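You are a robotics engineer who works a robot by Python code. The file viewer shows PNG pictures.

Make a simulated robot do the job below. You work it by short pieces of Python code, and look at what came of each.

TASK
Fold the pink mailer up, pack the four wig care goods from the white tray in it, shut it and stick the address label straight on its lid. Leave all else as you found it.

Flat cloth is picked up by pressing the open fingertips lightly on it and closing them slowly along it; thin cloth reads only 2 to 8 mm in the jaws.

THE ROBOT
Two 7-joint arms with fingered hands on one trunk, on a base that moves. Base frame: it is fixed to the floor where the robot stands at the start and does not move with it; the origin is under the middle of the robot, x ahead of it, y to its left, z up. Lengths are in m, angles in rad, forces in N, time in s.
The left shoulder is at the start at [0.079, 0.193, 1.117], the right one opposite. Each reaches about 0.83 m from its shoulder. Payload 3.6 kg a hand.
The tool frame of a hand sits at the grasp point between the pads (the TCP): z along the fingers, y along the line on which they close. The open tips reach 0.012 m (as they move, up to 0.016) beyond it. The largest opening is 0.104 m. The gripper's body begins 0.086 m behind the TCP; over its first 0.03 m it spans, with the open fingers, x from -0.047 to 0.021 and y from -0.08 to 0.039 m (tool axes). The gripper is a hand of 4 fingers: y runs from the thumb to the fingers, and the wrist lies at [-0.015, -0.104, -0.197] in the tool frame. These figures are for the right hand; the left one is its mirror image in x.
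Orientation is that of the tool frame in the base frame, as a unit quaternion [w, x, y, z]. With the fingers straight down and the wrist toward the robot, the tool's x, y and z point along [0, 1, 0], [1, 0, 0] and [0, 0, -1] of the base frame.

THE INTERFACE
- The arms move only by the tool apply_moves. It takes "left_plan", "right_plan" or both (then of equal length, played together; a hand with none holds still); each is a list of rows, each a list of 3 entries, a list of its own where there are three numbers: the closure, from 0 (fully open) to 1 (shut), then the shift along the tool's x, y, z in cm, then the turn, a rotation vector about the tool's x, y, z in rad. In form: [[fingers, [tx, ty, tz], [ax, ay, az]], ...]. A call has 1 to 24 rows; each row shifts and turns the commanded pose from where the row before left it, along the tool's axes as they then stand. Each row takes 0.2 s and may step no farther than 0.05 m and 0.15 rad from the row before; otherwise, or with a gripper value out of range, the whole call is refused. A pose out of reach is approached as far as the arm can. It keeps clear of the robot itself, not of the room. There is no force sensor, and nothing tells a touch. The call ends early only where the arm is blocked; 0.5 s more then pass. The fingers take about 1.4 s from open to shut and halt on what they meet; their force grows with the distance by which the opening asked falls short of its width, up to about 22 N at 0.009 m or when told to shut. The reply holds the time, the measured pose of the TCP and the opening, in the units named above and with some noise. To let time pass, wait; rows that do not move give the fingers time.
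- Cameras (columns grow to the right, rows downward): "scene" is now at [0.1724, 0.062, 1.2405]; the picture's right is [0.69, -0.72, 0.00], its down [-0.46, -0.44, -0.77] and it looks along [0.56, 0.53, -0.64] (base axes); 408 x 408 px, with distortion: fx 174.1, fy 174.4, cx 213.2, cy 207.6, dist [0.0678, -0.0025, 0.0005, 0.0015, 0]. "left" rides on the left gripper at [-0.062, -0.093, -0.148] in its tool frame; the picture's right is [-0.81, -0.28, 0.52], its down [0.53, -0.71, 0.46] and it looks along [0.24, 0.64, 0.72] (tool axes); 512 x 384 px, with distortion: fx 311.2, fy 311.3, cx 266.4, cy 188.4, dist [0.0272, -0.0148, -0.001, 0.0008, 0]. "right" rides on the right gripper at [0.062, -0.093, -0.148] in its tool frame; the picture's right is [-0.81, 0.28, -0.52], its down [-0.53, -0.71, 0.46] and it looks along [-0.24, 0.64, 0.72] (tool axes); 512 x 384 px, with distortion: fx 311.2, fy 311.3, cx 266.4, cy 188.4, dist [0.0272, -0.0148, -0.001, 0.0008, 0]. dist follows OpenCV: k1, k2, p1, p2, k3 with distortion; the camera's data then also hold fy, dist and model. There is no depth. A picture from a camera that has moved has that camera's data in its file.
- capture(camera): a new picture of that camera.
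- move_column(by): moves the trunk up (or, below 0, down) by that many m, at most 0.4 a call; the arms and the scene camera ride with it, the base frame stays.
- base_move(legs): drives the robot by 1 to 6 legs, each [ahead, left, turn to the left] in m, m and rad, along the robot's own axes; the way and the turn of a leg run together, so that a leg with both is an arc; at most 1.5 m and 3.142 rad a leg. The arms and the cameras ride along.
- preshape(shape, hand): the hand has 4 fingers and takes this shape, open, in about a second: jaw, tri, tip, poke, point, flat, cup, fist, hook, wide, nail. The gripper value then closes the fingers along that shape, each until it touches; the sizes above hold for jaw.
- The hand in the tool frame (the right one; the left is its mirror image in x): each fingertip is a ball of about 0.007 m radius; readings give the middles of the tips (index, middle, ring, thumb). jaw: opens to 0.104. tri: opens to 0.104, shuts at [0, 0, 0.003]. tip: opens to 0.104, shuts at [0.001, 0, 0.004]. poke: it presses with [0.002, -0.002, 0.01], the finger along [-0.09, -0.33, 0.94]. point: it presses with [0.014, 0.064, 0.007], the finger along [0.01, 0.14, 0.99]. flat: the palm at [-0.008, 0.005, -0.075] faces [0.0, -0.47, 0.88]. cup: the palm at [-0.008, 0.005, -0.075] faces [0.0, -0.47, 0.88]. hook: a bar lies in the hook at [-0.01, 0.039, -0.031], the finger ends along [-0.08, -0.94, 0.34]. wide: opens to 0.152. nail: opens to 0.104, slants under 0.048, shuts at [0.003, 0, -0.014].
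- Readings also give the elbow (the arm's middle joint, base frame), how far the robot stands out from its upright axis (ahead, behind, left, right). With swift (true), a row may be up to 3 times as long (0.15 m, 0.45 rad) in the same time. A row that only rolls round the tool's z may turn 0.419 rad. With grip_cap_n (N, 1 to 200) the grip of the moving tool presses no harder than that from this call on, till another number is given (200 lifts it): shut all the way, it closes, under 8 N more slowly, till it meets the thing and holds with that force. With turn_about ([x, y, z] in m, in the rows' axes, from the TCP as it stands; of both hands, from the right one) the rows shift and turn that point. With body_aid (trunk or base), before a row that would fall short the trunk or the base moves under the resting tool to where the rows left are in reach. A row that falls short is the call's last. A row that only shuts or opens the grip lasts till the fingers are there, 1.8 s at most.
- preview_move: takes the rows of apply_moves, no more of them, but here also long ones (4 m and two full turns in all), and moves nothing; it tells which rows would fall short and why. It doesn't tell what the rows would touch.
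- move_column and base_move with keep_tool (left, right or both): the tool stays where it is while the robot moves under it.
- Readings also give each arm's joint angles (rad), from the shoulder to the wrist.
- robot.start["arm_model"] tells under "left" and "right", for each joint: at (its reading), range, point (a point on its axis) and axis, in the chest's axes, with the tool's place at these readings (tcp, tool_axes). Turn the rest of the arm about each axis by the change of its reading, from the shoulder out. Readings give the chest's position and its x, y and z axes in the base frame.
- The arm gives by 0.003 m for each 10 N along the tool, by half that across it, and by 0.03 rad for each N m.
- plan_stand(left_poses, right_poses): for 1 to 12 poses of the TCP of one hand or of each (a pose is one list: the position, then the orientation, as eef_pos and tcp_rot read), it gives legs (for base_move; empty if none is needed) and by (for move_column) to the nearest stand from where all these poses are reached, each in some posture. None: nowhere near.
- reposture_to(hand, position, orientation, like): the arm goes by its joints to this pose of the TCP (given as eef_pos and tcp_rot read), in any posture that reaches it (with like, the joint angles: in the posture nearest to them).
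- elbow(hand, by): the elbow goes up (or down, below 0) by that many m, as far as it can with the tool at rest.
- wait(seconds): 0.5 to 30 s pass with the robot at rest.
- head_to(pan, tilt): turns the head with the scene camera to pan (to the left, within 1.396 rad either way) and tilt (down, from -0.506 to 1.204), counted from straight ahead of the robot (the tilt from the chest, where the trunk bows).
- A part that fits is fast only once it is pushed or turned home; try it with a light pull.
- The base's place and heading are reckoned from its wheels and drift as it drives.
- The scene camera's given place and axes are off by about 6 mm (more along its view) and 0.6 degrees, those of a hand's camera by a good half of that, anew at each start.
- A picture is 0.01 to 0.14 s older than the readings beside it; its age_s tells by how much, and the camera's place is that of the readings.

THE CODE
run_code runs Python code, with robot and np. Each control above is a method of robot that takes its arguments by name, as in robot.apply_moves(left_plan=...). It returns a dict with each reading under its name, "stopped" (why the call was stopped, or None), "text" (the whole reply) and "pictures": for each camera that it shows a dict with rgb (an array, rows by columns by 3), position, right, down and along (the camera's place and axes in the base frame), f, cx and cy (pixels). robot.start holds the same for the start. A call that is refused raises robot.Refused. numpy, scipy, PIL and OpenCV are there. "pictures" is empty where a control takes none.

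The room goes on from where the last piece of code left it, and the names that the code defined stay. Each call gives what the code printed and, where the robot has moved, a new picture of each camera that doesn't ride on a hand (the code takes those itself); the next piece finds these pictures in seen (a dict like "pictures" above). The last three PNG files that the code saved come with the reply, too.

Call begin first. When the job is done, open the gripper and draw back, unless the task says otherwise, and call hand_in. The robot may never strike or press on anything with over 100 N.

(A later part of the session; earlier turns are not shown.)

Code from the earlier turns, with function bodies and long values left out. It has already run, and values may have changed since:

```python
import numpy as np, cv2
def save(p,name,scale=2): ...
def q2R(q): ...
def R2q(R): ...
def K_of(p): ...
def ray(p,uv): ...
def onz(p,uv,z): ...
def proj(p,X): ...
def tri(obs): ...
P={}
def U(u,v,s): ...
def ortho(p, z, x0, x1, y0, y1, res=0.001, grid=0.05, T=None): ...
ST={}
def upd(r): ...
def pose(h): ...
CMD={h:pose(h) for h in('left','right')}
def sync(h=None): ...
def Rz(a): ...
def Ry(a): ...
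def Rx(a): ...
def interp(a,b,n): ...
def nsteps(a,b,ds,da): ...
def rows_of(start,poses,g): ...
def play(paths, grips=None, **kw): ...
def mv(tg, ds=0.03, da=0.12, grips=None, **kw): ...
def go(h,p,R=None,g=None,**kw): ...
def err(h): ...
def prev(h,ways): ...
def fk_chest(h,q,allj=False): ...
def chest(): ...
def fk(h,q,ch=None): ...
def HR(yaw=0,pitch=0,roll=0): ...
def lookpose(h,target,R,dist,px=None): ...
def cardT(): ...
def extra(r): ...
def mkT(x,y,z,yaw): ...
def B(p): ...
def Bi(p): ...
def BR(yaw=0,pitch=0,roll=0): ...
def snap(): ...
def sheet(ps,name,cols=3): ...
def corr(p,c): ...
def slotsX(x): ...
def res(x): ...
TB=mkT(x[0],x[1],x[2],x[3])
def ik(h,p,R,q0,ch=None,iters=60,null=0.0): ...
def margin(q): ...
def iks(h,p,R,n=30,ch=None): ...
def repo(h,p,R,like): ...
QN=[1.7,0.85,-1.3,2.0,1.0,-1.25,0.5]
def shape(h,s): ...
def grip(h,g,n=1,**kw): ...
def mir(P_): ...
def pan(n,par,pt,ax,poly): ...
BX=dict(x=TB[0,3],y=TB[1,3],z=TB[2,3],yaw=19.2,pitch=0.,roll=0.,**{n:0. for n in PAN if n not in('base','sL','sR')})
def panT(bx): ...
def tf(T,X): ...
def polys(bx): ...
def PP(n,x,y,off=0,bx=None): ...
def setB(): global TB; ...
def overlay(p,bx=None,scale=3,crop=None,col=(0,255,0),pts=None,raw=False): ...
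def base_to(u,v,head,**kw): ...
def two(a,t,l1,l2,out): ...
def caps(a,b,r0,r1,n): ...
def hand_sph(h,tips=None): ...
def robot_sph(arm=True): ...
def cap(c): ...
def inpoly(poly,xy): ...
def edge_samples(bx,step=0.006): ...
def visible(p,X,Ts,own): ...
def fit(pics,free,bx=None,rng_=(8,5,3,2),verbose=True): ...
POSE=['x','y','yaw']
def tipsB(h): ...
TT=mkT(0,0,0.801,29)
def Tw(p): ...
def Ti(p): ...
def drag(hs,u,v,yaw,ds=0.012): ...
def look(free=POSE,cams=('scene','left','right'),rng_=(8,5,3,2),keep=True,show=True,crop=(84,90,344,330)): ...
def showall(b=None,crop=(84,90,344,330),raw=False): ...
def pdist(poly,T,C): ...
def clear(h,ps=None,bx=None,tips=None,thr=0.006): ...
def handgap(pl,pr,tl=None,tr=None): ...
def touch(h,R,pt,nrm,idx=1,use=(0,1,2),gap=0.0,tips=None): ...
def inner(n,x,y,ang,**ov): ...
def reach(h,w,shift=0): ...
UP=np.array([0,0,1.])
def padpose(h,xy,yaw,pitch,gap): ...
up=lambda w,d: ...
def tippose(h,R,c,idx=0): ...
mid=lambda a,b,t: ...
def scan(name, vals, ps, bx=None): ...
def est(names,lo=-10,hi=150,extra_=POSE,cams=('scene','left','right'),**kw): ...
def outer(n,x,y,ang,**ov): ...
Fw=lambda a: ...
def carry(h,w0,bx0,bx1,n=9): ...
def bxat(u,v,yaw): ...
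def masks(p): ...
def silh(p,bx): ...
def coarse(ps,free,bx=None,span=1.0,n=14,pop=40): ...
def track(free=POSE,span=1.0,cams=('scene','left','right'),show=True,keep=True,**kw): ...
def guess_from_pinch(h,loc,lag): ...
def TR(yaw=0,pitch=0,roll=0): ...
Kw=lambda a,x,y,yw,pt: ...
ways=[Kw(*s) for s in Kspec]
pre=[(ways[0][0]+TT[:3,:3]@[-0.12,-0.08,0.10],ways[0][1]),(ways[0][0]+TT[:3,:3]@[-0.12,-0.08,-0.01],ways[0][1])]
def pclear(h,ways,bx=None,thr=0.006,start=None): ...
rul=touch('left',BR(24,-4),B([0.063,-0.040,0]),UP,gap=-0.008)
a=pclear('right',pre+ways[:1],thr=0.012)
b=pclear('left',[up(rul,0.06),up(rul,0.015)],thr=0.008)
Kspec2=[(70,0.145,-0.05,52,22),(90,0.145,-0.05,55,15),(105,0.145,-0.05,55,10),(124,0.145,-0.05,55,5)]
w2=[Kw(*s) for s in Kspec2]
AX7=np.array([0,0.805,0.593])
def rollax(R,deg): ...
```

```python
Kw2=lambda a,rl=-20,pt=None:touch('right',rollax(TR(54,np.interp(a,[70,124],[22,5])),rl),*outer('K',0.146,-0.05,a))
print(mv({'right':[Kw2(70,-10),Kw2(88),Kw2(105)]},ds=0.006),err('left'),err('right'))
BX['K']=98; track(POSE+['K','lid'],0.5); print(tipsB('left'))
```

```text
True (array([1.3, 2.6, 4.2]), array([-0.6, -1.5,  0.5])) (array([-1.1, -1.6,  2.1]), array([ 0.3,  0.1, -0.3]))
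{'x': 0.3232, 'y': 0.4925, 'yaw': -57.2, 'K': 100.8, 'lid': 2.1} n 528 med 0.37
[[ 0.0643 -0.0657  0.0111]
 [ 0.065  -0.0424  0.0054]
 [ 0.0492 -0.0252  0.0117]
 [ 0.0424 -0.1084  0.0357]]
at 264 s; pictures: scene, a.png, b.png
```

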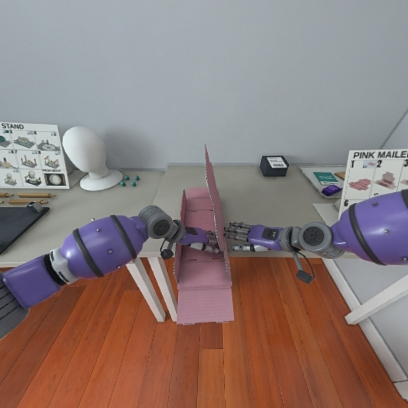

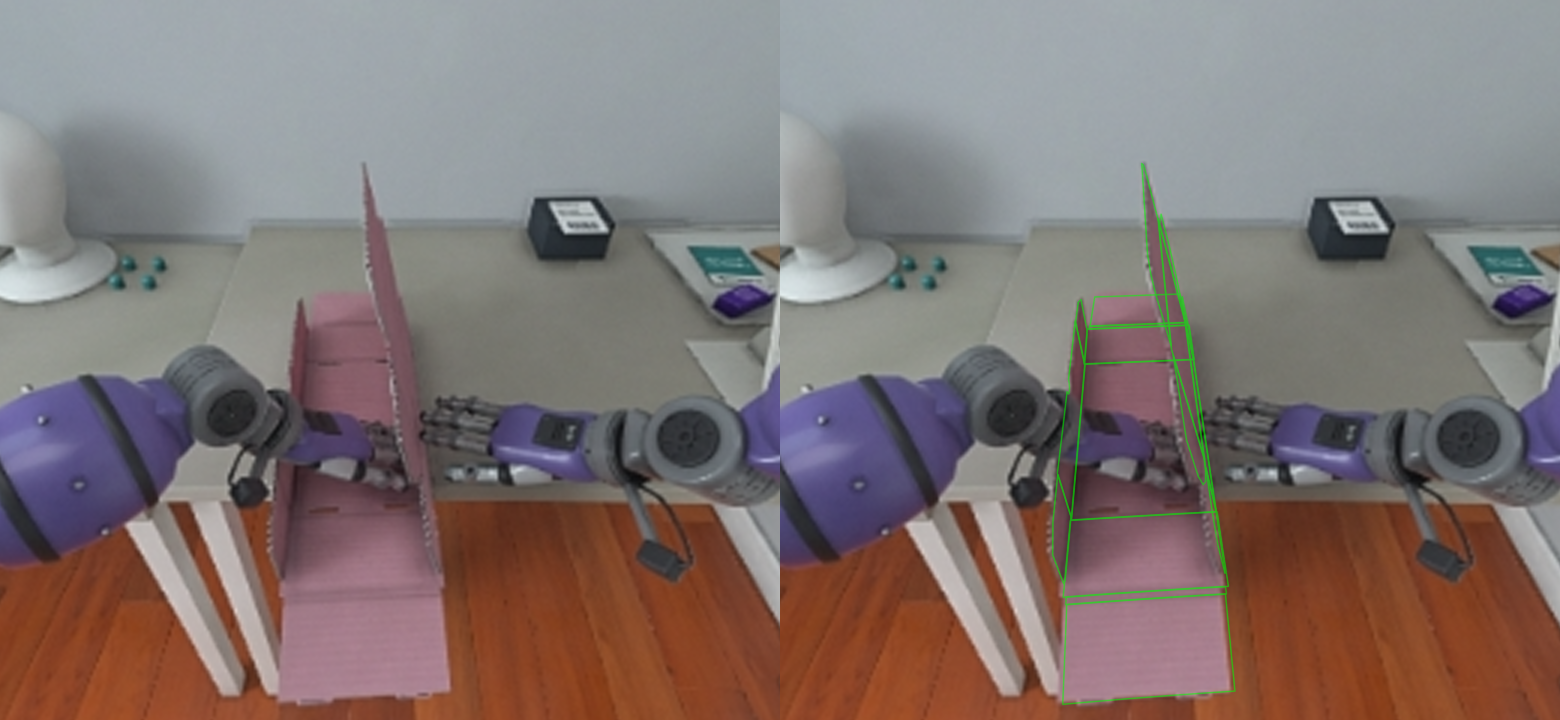

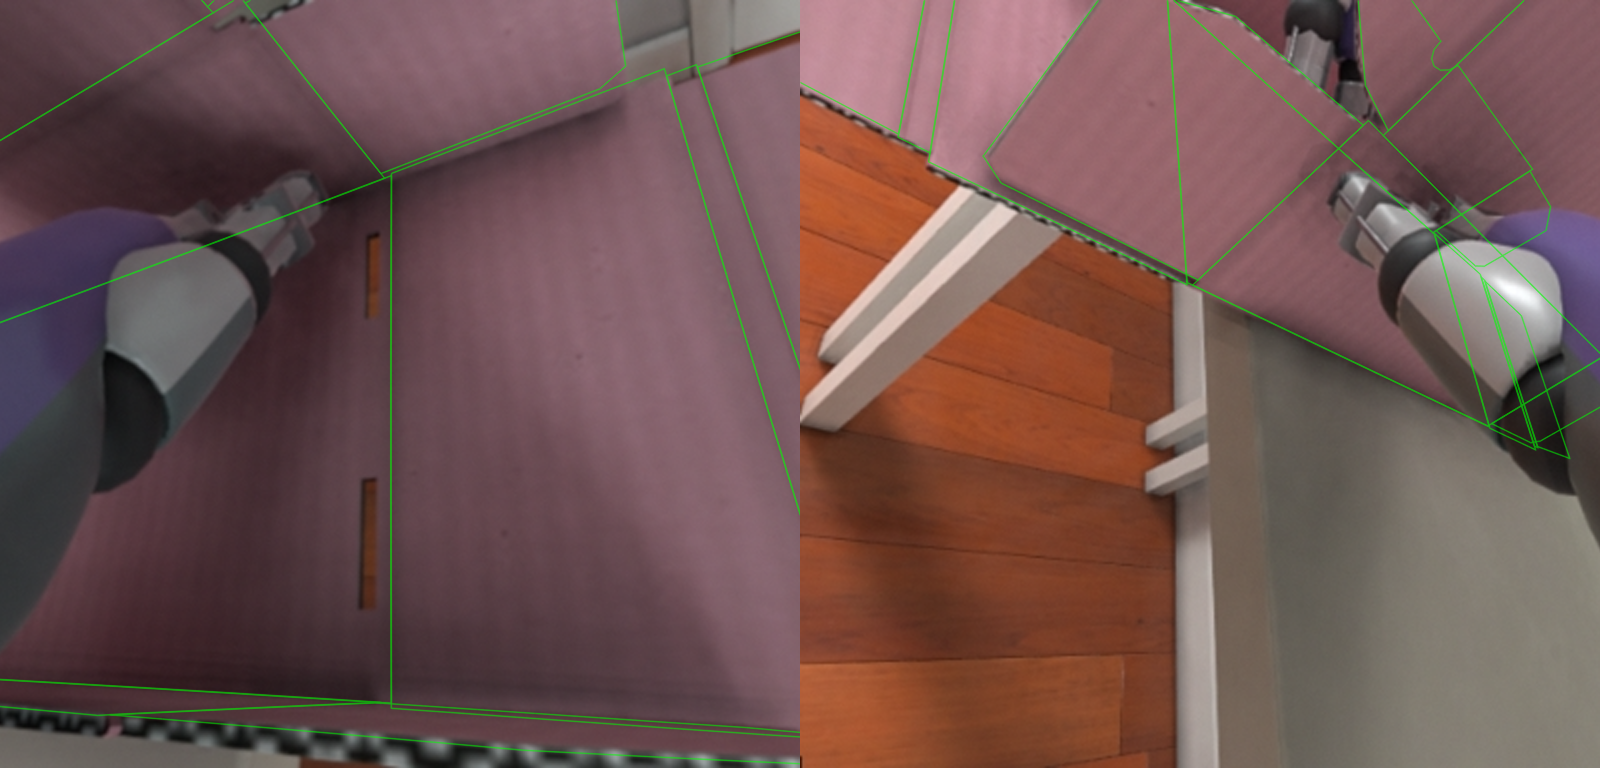

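```python
print(mv({'right':[Kw2(115),Kw2(123)]},ds=0.005),err('left'),err('right'))
BX['K']=118; look(['K','lid'],rng_=(4,3,2),show=False)
print(mv({'right':[Kw2(105),Kw2(88),Kw2(68)]},ds=0.01))
BX['K']=88;BX['lid']=0; track(POSE+['K','lid'],0.3)
```

```text
True (array([-1.2,  2. ,  1.3]), array([-0.3, -0.8,  0.2])) (array([ 0.7, -1.4,  2.1]), array([ 0.5,  0.3, -0.3]))
{'K': 118.8, 'lid': -1.8} n 469 med 0.75
True
{'x': 0.3262, 'y': 0.4886, 'yaw': -58.1, 'K': 78.6, 'lid': -3.7} n 577 med 0.37
at 269 s; pictures: scene, a.png, b.png
```

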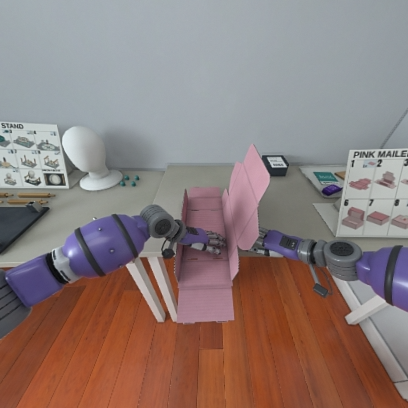

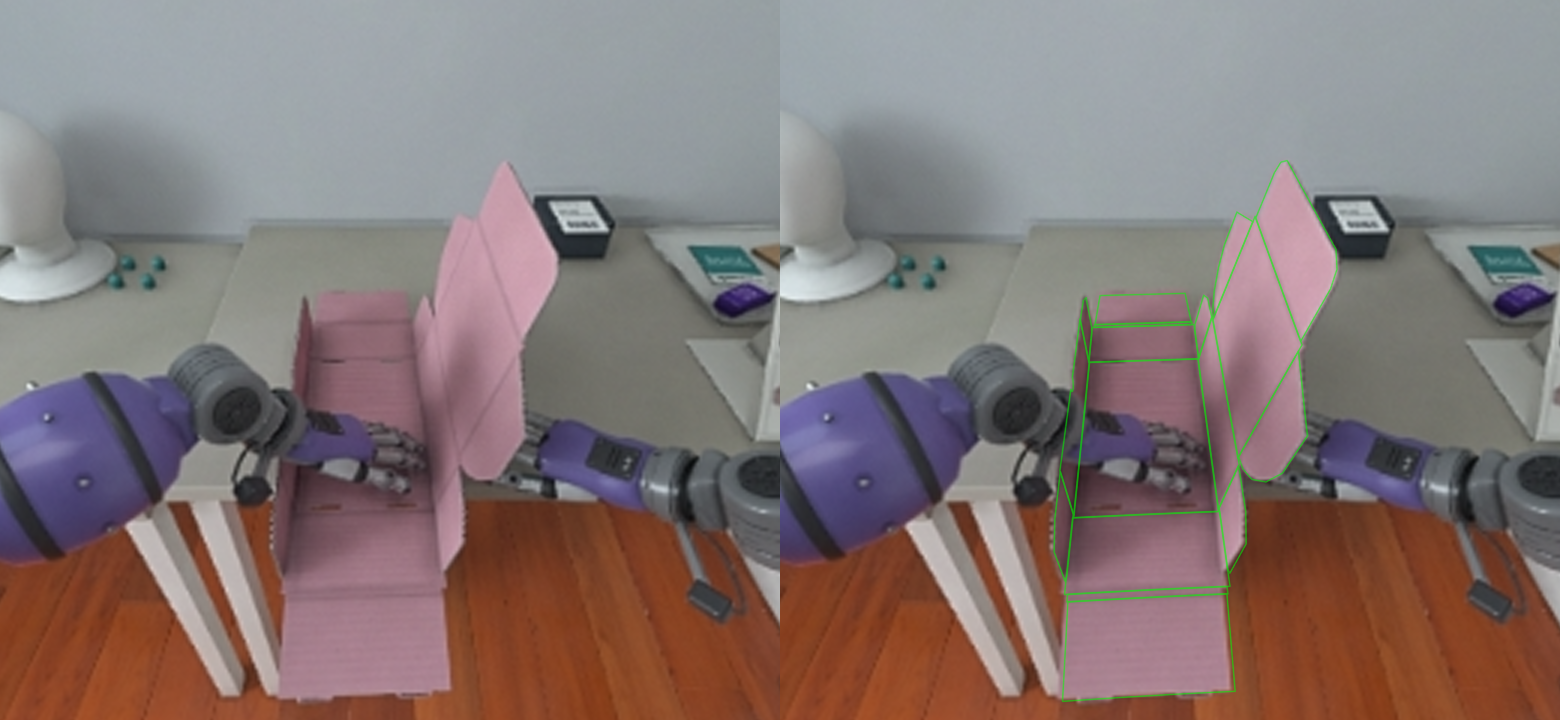

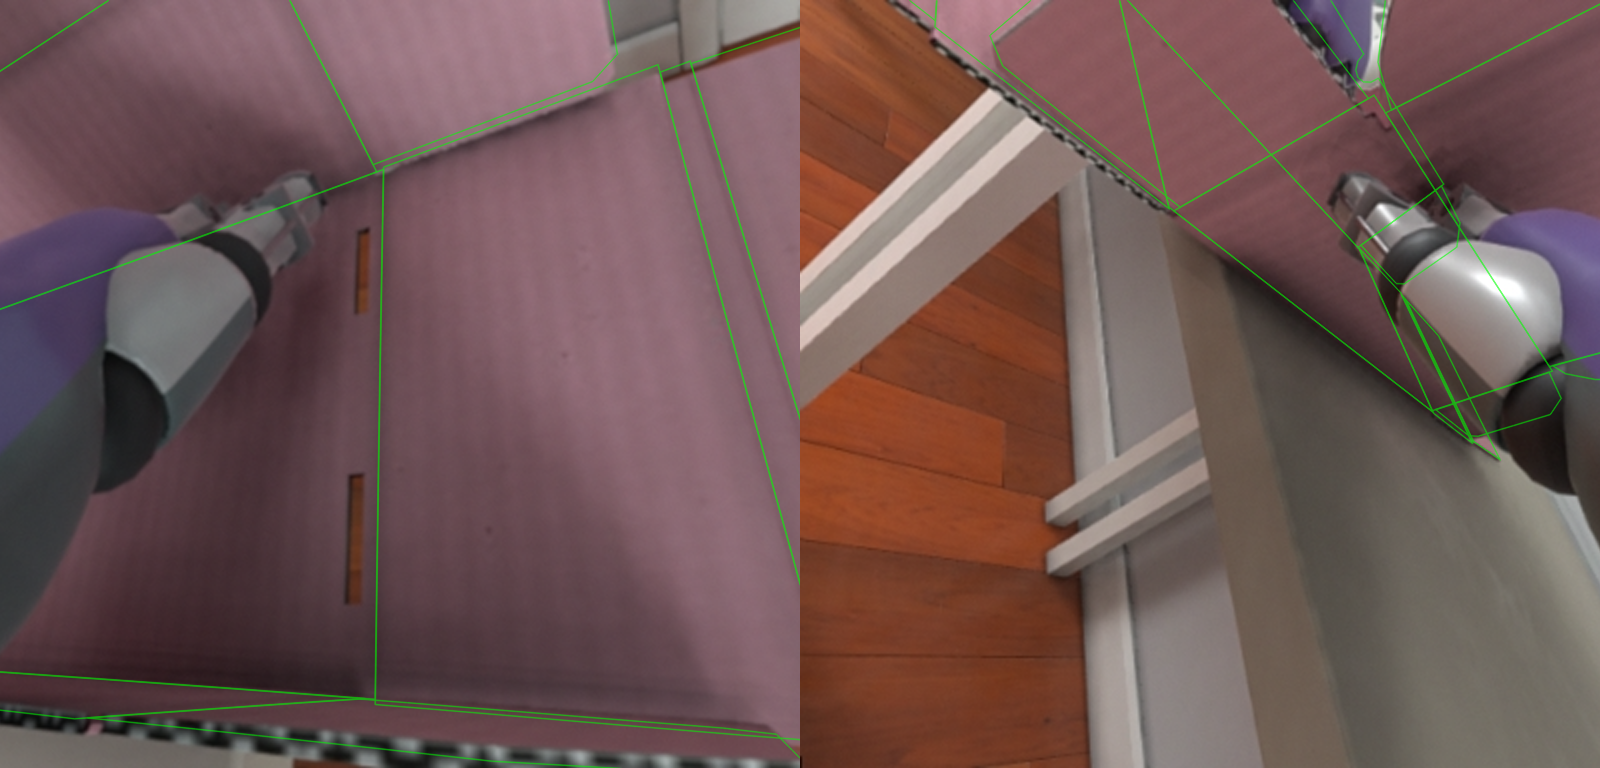

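```python
rul=touch('left',BR(24,-1),B([0.052,-0.040,0]),UP,gap=-0.008)
print(clear('left',up(rul,0.006),dict(BX,K=128,lid=0),thr=0.02))
mv({'left':[up(CMD['left'],0.014),up(rul,0.014),rul]},ds=0.008); print(err('left'))
print(prev('right',[Kw2(a) for a in(88,105,120,131)]))
print(mv({'right':[Kw2(a) for a in(88,105,120,131)]},ds=0.006),err('left'),err('right'))
BX['K']=126; track(POSE+['K','lid'],0.3,show=False)
print(mv({'right':[Kw2(105),Kw2(88),Kw2(66)]},ds=0.01))
BX['K']=88;BX['lid']=0; track(POSE+['K','lid'],0.3)
```

```text
{'base': ('f1', -2), 'F': ('palm', 0), 'K': ('f0', 6), 'lid': ('f0', 12), 'tuck': ('wr', 17), 'feR': ('palm', 9), 'keR': ('th', 19), 'table': ('f1', 1)}
(array([1.7, 0.3, 3.7]), array([-0.3, -0.9,  0.1]))
every row is in reach
right fingertips at the last pose, as now bent (base frame): [[0.284, 0.412, 0.861], [0.307, 0.424, 0.863], [0.327, 0.416, 0.874], [0.253, 0.368, 0.872]]
True (array([ 3. , -1.1,  6.6]), array([-0.4, -1.5,  0.2])) (array([-2.3, -2.6,  1.4]), array([ 0.3,  0.2, -0.4]))
{'x': 0.326, 'y': 0.4946, 'yaw': -59.8, 'K': 124.7, 'lid': -3.5} n 524 med 0.38
True
{'x': 0.3252, 'y': 0.4943, 'yaw': -59.7, 'K': 86.4, 'lid': -1.8} n 546 med 0.3
at 277 s; pictures: scene, a.png, b.png
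```

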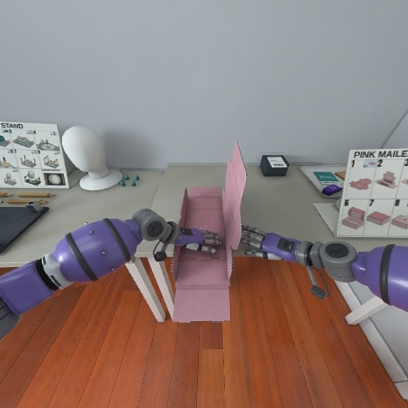

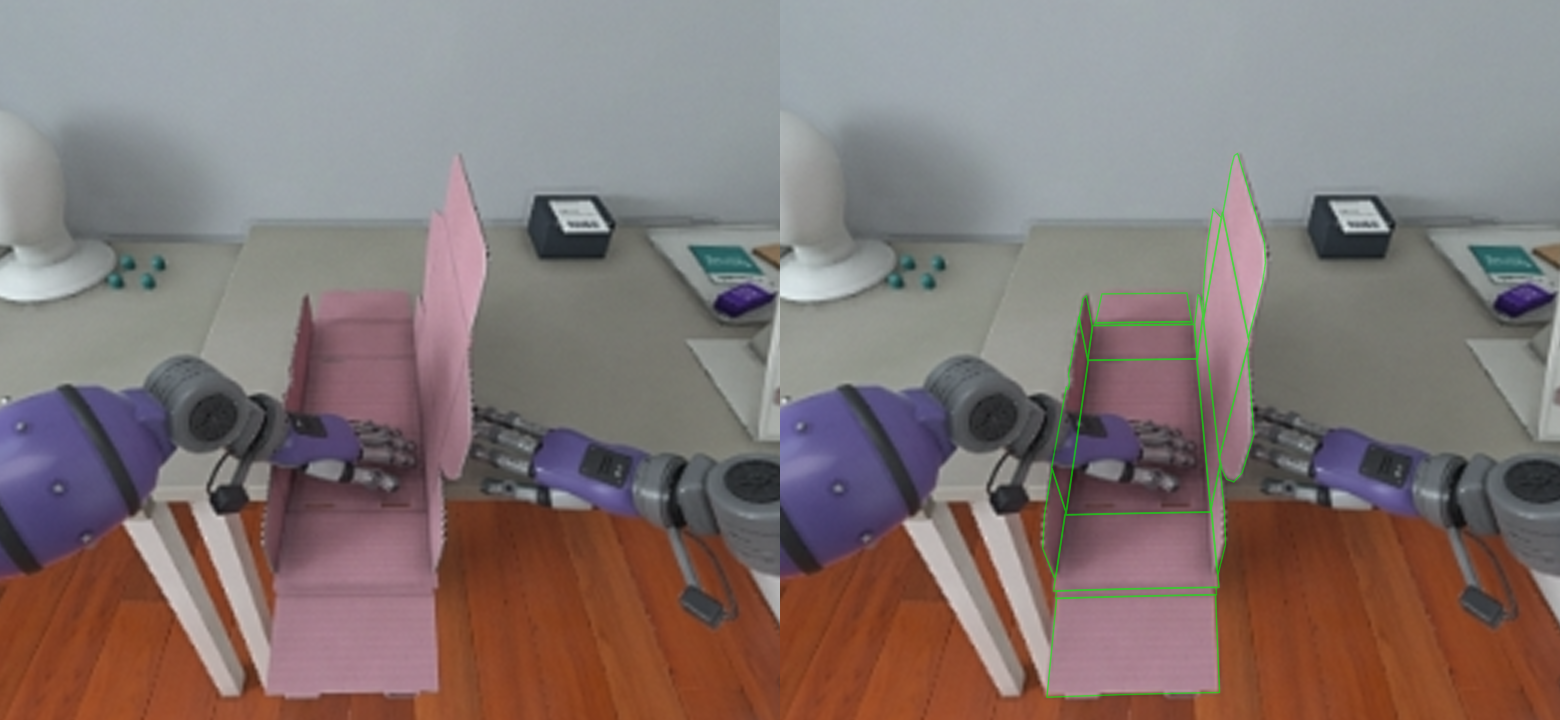

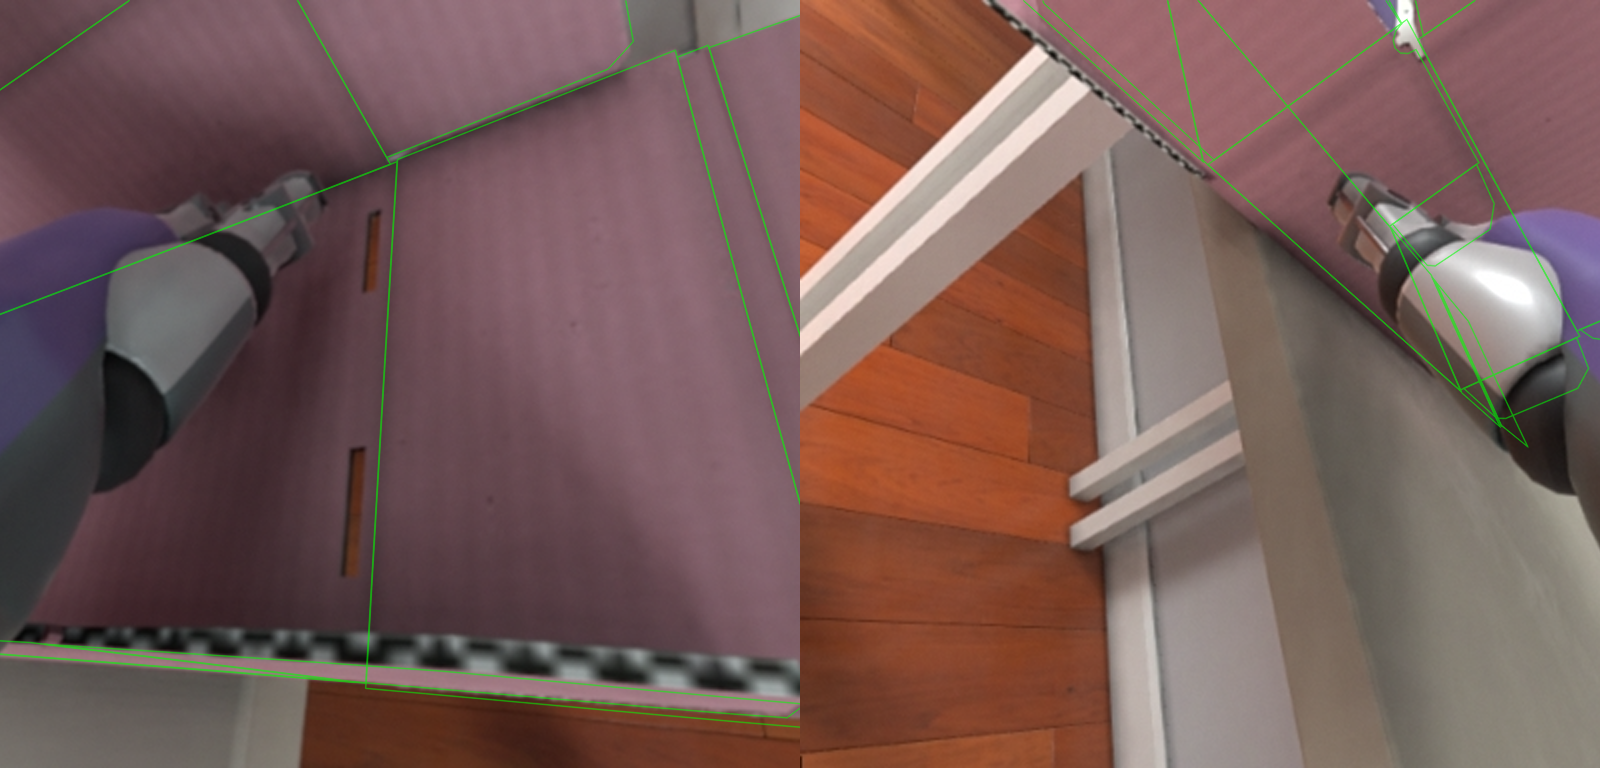

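```python
mv({'right':[(CMD['right'][0]+TT[:3,:3]@[-0.07,-0.10,0.03],None)],'left':[(CMD['left'][0]+TB[:3,:3]@[-0.03,0,0.09],None)]})
go('right',Tw([0.27,-0.06,0.10]),TR(40,10)); print(ST['right_joint angles'])
q,e,pts=ik('right',Tw([0.27,-0.04,0.10]),TR(35,5),QN); print(np.round(q,2),e)
repo('right',Tw([0.27,-0.04,0.10]),TR(35,5),q)
shape('right','point'); shape('left','jaw')
BX['F']=87; look(POSE+['F','K','lid'],rng_=(4,3,2))
hold=(B([-0.008,0.045,0.006]),TR(-45,0))
print(reach('left',hold),clear('left',hold,thr=0.02),pclear('left',[up(hold,0.10),up(hold,0.012)],thr=0.01))
def earw(h,n,e,yaw,pitch=-5,r=0.058,z=0.047,**ov):
    s=1 if n[-1]=='L' else -1; sx=-1 if n[0]=='f' else 1
    return touch(h,TR(yaw,pitch),*outer(n,sx*(0.079+z),s*(0.1225+r),e,**ov),idx=0,use=(0,))
for n,spec in(('keR',[(-20,45),(0,45),(30,40),(60,30),(90,20),(110,12),(128,8)]),('feR',[(-20,0),(0,0),(30,0),(60,3),(90,8),(110,10),(128,10)])):
    ws=[earw('right',n,e,y) for e,y in spec]
    for (e,y),w in zip(spec,ws): print(n,e,reach('right',w),clear('right',w,dict(BX,**{'keR':90*(n=='feR'),n:max(e,0)}),thr=0.01),handgap(hold,w))
    print(prev('right',ws))
```

```text
[1.232, 1.803, -1.347, 2.257, -1.321, 0.253, 2.562]
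[ 1.3   1.74 -1.34  2.35  1.16 -0.42  0.18] 4.2294293637773647e-07
right None [] [1.169, 1.756, -1.21, 2.363, 1.152, -0.401, 0.204] (array([-1. , -0.1,  0.8]), array([-0.1, -0.2,  0.2]))
{'x': 0.3255, 'y': 0.4967, 'yaw': -62.0, 'F': 77.5, 'K': 87.6, 'lid': -5.7} n 363 med 0.51
0.568 {'base': ('f1', -5), 'oL': ('f2', 12), 'table': ('f1', -2)} {'F': ('th', -5, 0), 'feR': ('th', 0, 0), 'base': ('f1', 7, 1)}
keR -20 0.318 {} ('cam', 'f0', 153)
keR 0 0.312 {'keR': ('f0', 2)} ('cam', 'f0', 142)
keR 30 0.31 {'keR': ('f0', 2), 'duR': ('palm', -6)} ('cam', 'f0', 121)
keR 60 0.32 {'keR': ('f0', 2), 'duR': ('palm', -12)} ('cam', 'f0', 94)
keR 90 0.342 {'keR': ('f0', 3), 'duR': ('palm', -7)} ('cam', 'palm', 65)
keR 110 0.359 {'lid': ('palm', 7), 'keR': ('f0', 3), 'duR': ('palm', -1)} ('cam', 'palm', 50)
keR 128 0.372 {'lid': ('palm', 0), 'keR': ('f0', 3), 'duR': ('wr', -4)} ('cam', 'palm', 43)
every row is in reach
right fingertips at the last pose, as now bent (base frame): [[0.255, 0.426, 0.851], [0.22, 0.371, 0.918], [0.227, 0.358, 0.923], [0.232, 0.415, 0.883]]
feR -20 0.42 {} ('cam', 'palm', 93)
feR 0 0.4 {'feR': ('f0', -3)} ('cam', 'palm', 93)
feR 30 0.377 {'feR': ('f0', -2)} ('cam', 'palm', 88)
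feR 60 0.365 {'feR': ('f0', 0)} ('cam', 'palm', 69)
feR 90 0.371 {'feR': ('f0', 3)} ('cam', 'palm', 42)
feR 110 0.385 {'feR': ('f0', 3)} ('cam', 'palm', 23)
feR 128 0.402 {'feR': ('f0', 3)} ('cam', 'palm', 8)
right hand would fall short: row 1 (row 1: joint 4 at its end (1 is at the shoulder); short by 0.332 m and 0.489 rad; another posture of the arm reaches the last pose; with body_aid the robot looks for a place from which the rows are in reach)
right fingertips at the last pose, as now bent (base frame): [[0.223, 0.486, 0.859], [0.191, 0.43, 0.926], [0.198, 0.417, 0.931], [0.2, 0.474, 0.892]]
at 286 s; pictures: scene, a.png, b.png
```

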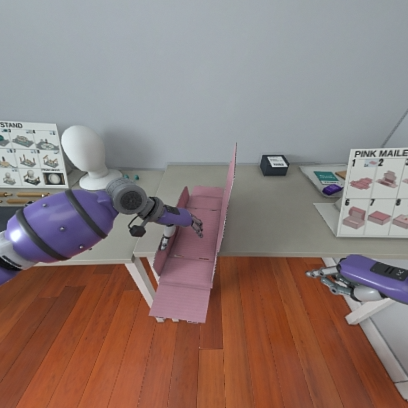

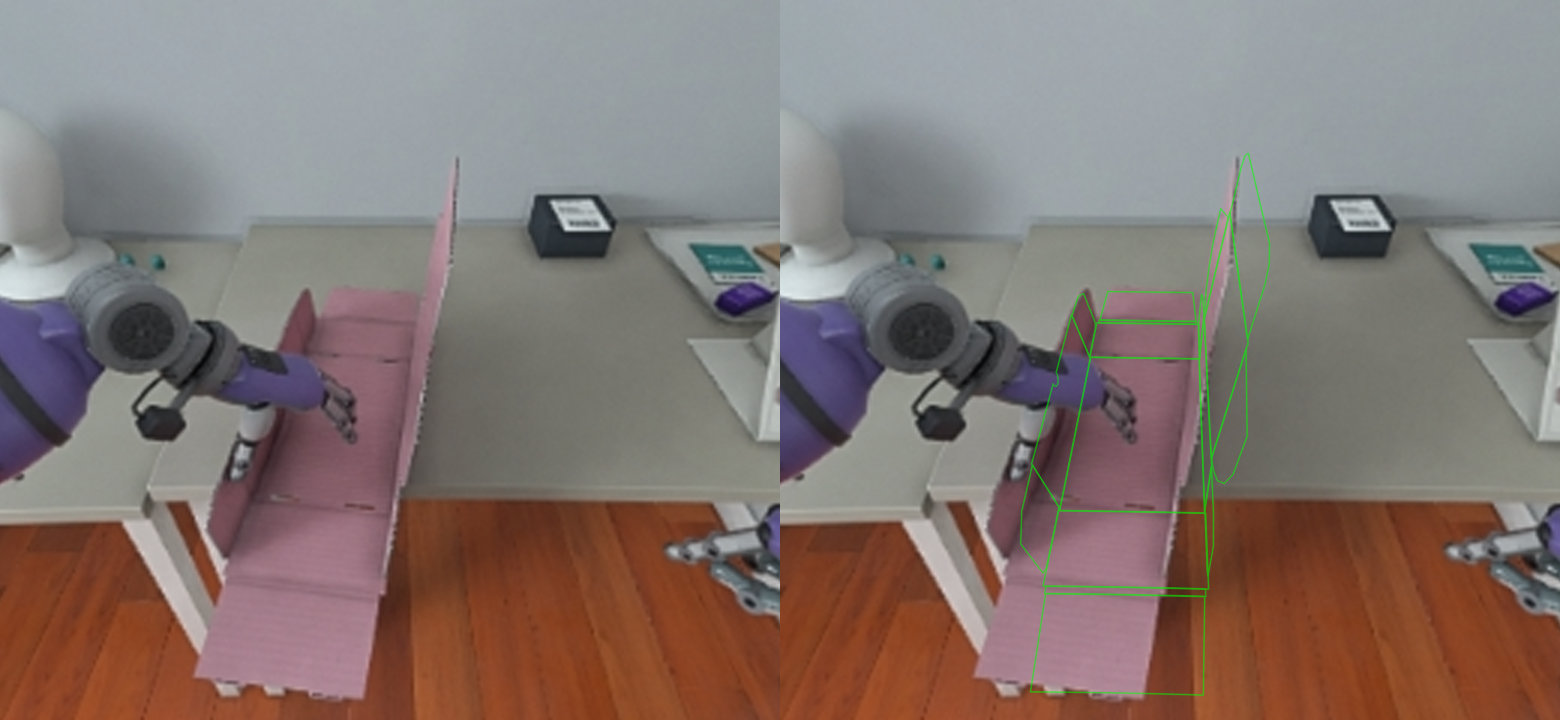

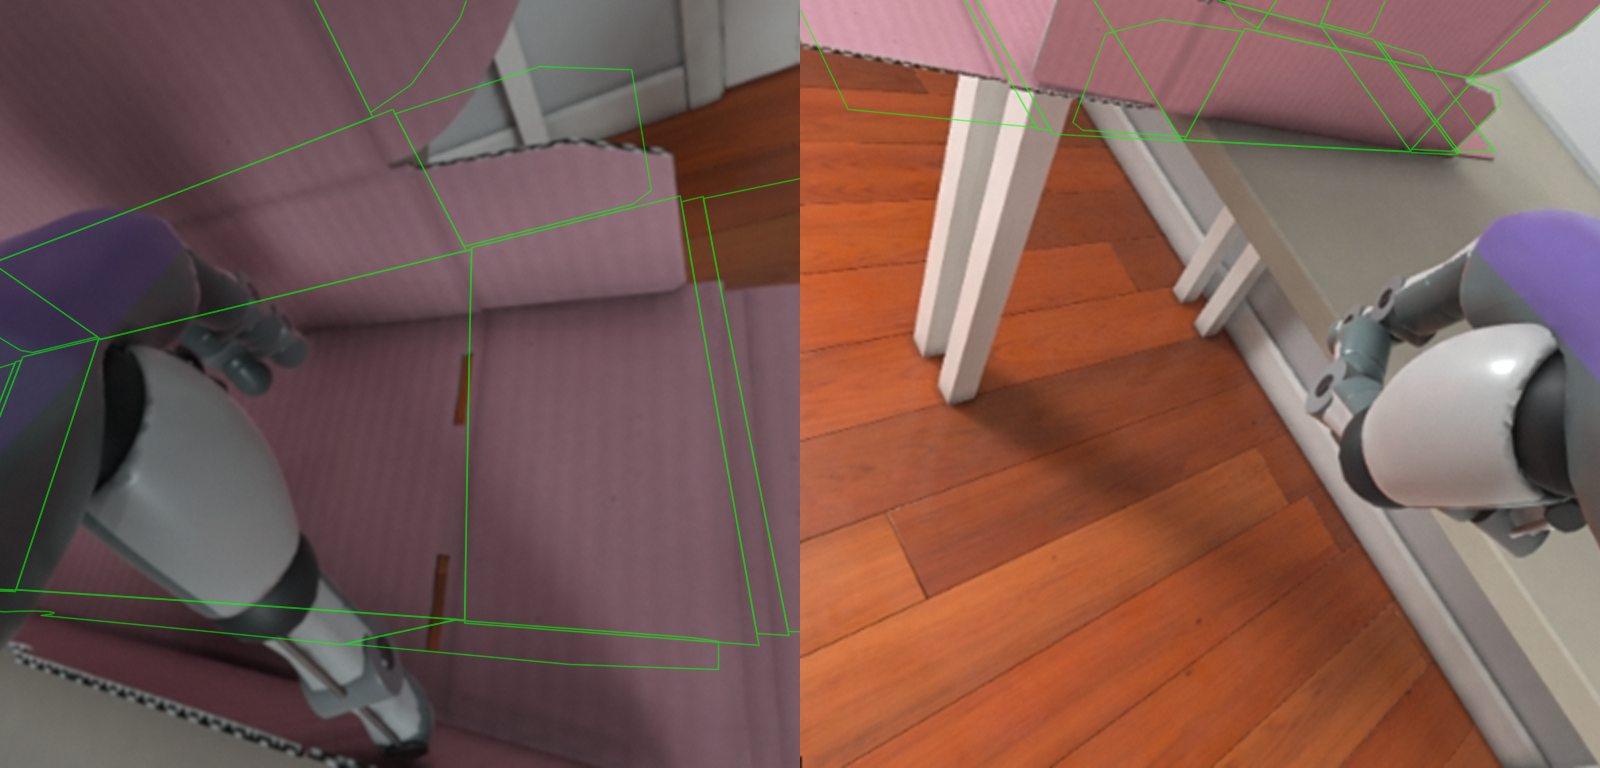

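```python
print(tipsB('left'))
mv({'left':[(CMD['left'][0]+TB[:3,:3]@[0.015,0.01,0.01],None),(CMD['left'][0]+TB[:3,:3]@[0.01,0.01,0.09],None)]},ds=0.012)
BX.update(yaw=-68,F=85,K=86,lid=-2)
track(POSE,0.7,show=False); BX['F']=float(scan('F',np.arange(65,100,2.),[P['s'],P['l'],P['r']])); look(POSE+['F','K','lid'],rng_=(4,3,2)); print(Ti(B([0,0,0])),BX['yaw']-29)
```

```text
[[-0.0022 -0.0782  0.067 ]
 [-0.0103 -0.0626  0.0652]
 [-0.0165 -0.0484  0.0692]
 [-0.1076 -0.1297  0.069 ]]
{'x': 0.318, 'y': 0.5154, 'yaw': -68.1} n 726 med 0.6
{'x': 0.3173, 'y': 0.5168, 'yaw': -67.9, 'F': 84.7, 'K': 84.3, 'lid': -1.3} n 716 med 0.48
[0.52808319 0.29810989 0.0027    ] -96.88479547889621
at 289 s; pictures: scene, a.png, b.png
```

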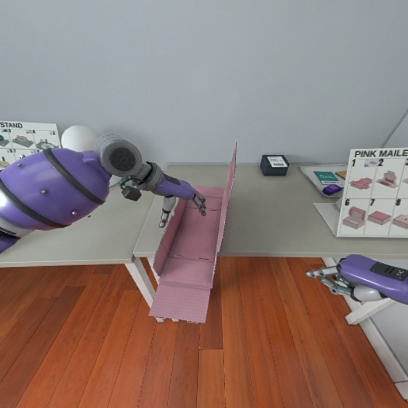

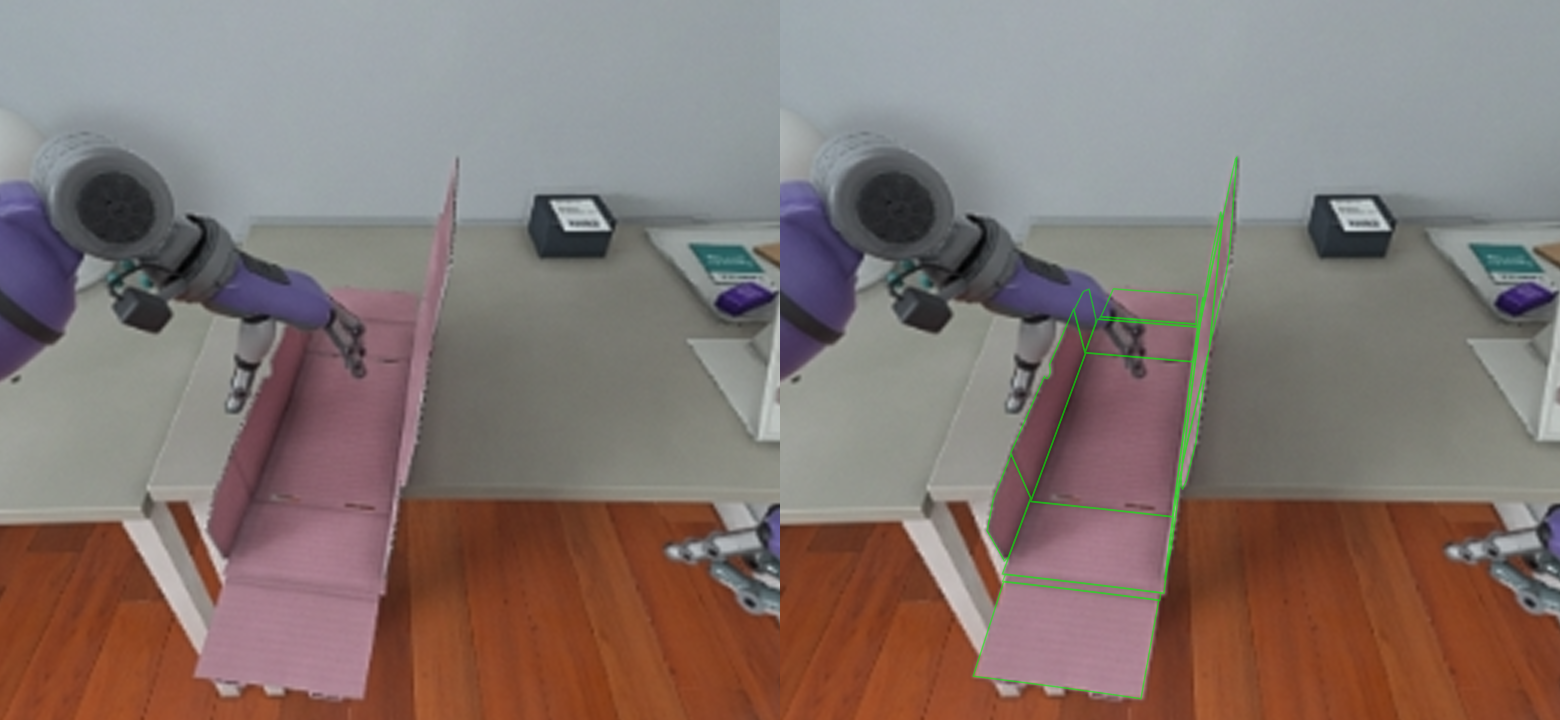

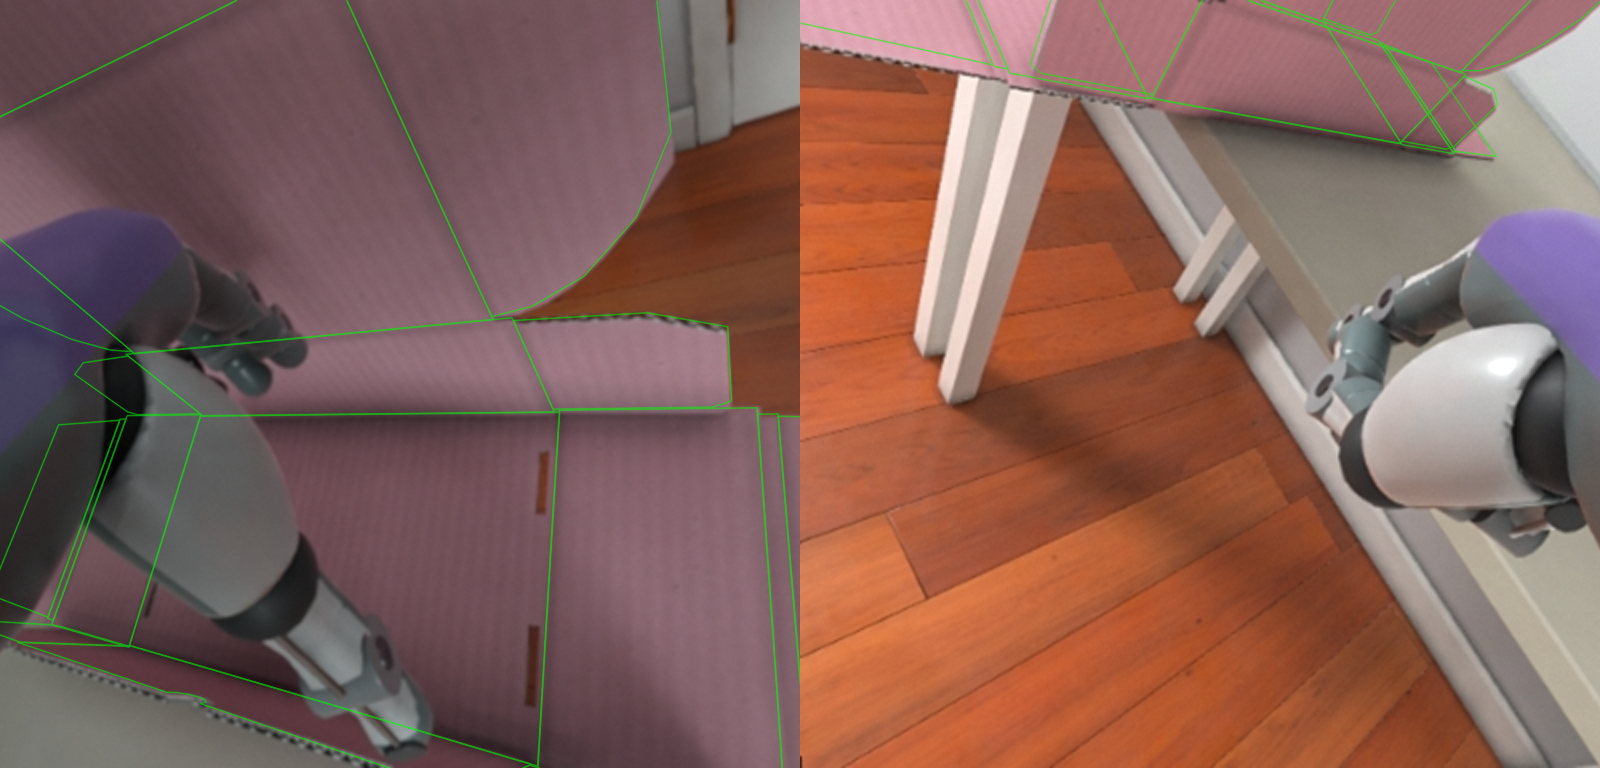

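```python
BX.update(F=85,K=85,lid=-1.5)
SIDE=90
def SR(yaw=0,pitch=0,roll=0): return BR(SIDE+yaw,pitch,roll)
hold=(B([-0.005,0.04,0.006]),SR(-35,0))
print(reach('left',hold),clear('left',hold,thr=0.02),pclear('left',[up(hold,0.12),up(hold,0.012)],thr=0.01))
def earw(h,n,e,yaw,pitch=-5,r=0.058,z=0.045,**ov):
    s=1 if n[-1]=='L' else -1; sx=-1 if n[0]=='f' else 1
    return touch(h,SR(yaw,pitch),*outer(n,sx*(0.079+z),s*(0.1225+r),e,**ov),idx=0,use=(0,))
specK=[(-22,40,25),(0,40,25),(30,32,25),(60,20,25),(90,12,25),(110,8,25),(128,5,25)]
specF=[(-25,0,10),(0,0,10),(30,0,10),(60,3,15),(90,10,20),(110,15,20),(128,18,20)]
WS={}
for n,spec in(('keR',specK),('feR',specF)):
    ws=[earw('right',n,*s) for s in spec]; WS[n]=ws
    for s,w in zip(spec,ws): print(n,s[0],reach('right',w),clear('right',w,dict(BX,**{'keR':90*(n=='feR'),n:max(s[0],0)}),thr=0.012),handgap(hold,w))
print(pclear('right',WS['keR'][:1],thr=0.012))
print(prev('right',WS['keR'])); print(prev('left',[up(hold,0.12),hold]))
```

```text
0.56 {'base': ('f1', -5), 'oL': ('f2', 14), 'table': ('f1', -2)} {'base': ('f1', 7, 1)}
keR -22 0.299 {} ('cam', 'f0', 156)
keR 0 0.295 {'keR': ('f0', 3)} ('cam', 'f0', 146)
keR 30 0.297 {'keR': ('f0', 3)} ('cam', 'f0', 126)
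keR 60 0.32 {'keR': ('f0', 3)} ('cam', 'f0', 101)
keR 90 0.351 {'keR': ('f0', 3), 'duR': ('palm', 7)} ('cam', 'f0', 76)
keR 110 0.368 {'keR': ('f0', 3), 'duR': ('palm', 0)} ('cam', 'f0', 65)
keR 128 0.38 {'keR': ('f0', 3), 'duR': ('palm', -4)} ('cam', 'f0', 59)
feR -25 0.466 {} ('cam', 'palm', 112)
feR 0 0.442 {'feR': ('f0', 0)} ('cam', 'palm', 112)
feR 30 0.416 {'feR': ('f0', 3)} ('cam', 'palm', 104)
feR 60 0.396 {'feR': ('f0', 3)} ('cam', 'f0', 86)
feR 90 0.383 {'feR': ('f0', 3)} ('cam', 'f0', 67)
feR 110 0.384 {'feR': ('f0', 3)} ('cam', 'palm', 53)
feR 128 0.393 {'feR': ('f0', 3), 'keR': ('f1', 7)} ('cam', 'palm', 38)
{}
every row is in reach
right fingertips at the last pose, as now bent (base frame): [[0.241, 0.452, 0.851], [0.175, 0.392, 0.878], [0.178, 0.377, 0.882], [0.205, 0.439, 0.866]]
every row is in reach
left fingertips at the last pose, as now bent (base frame): [[0.409, 0.517, 0.807], [0.413, 0.534, 0.805], [0.417, 0.549, 0.809], [0.295, 0.549, 0.807]]
at 289 s; pictures: scene
```

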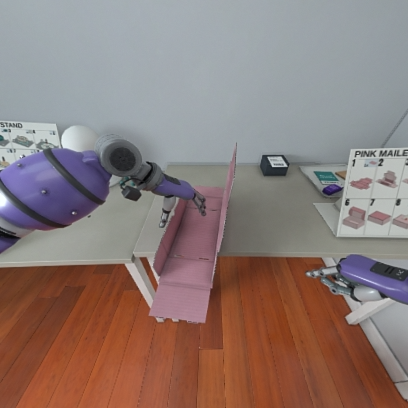

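```python
specK=[(-22,40,25),(0,40,25),(30,32,25),(60,20,27),(90,8,30),(110,0,30),(128,-4,30)]
ws=[earw('right','keR',*s) for s in specK]
print([clear('right',w,dict(BX,keR=max(s[0],0)),thr=0.008) for s,w in zip(specK,ws)]); s=prev('right',ws); print(s[:60]); assert s.startswith('every')
mv({'left':[up(hold,0.12),up(hold,0.02)],'right':[up(ws[0],0.0),ws[0]]})
go('left',*hold,ds=0.008); print(err('left'))
print(mv({'right':ws[1:]},ds=0.007),err('right'))
BX['keR']=120; look(POSE+['keR','K'],rng_=(6,4,3,2))
```

```text
[{}, {'keR': ('f0', 3)}, {'keR': ('f0', 3)}, {'keR': ('f0', 3)}, {'keR': ('f0', 3)}, {'keR': ('f0', 3)}, {'keR': ('f0', 3), 'duR': ('palm', 6)}]
every row is in reach
right fingertips at the last pose, as 
(array([ 1.6, -0.7,  3.8]), array([ 0.2, -0.8, -0.2]))
True (array([ 0. ,  0.1, -0.8]), array([ 0.2, -0.2, -0.1]))
{'x': 0.3054, 'y': 0.5112, 'yaw': -70.9, 'keR': 138.7, 'K': 92.6} n 272 med 0.56
at 300 s; pictures: scene, a.png, b.png
```

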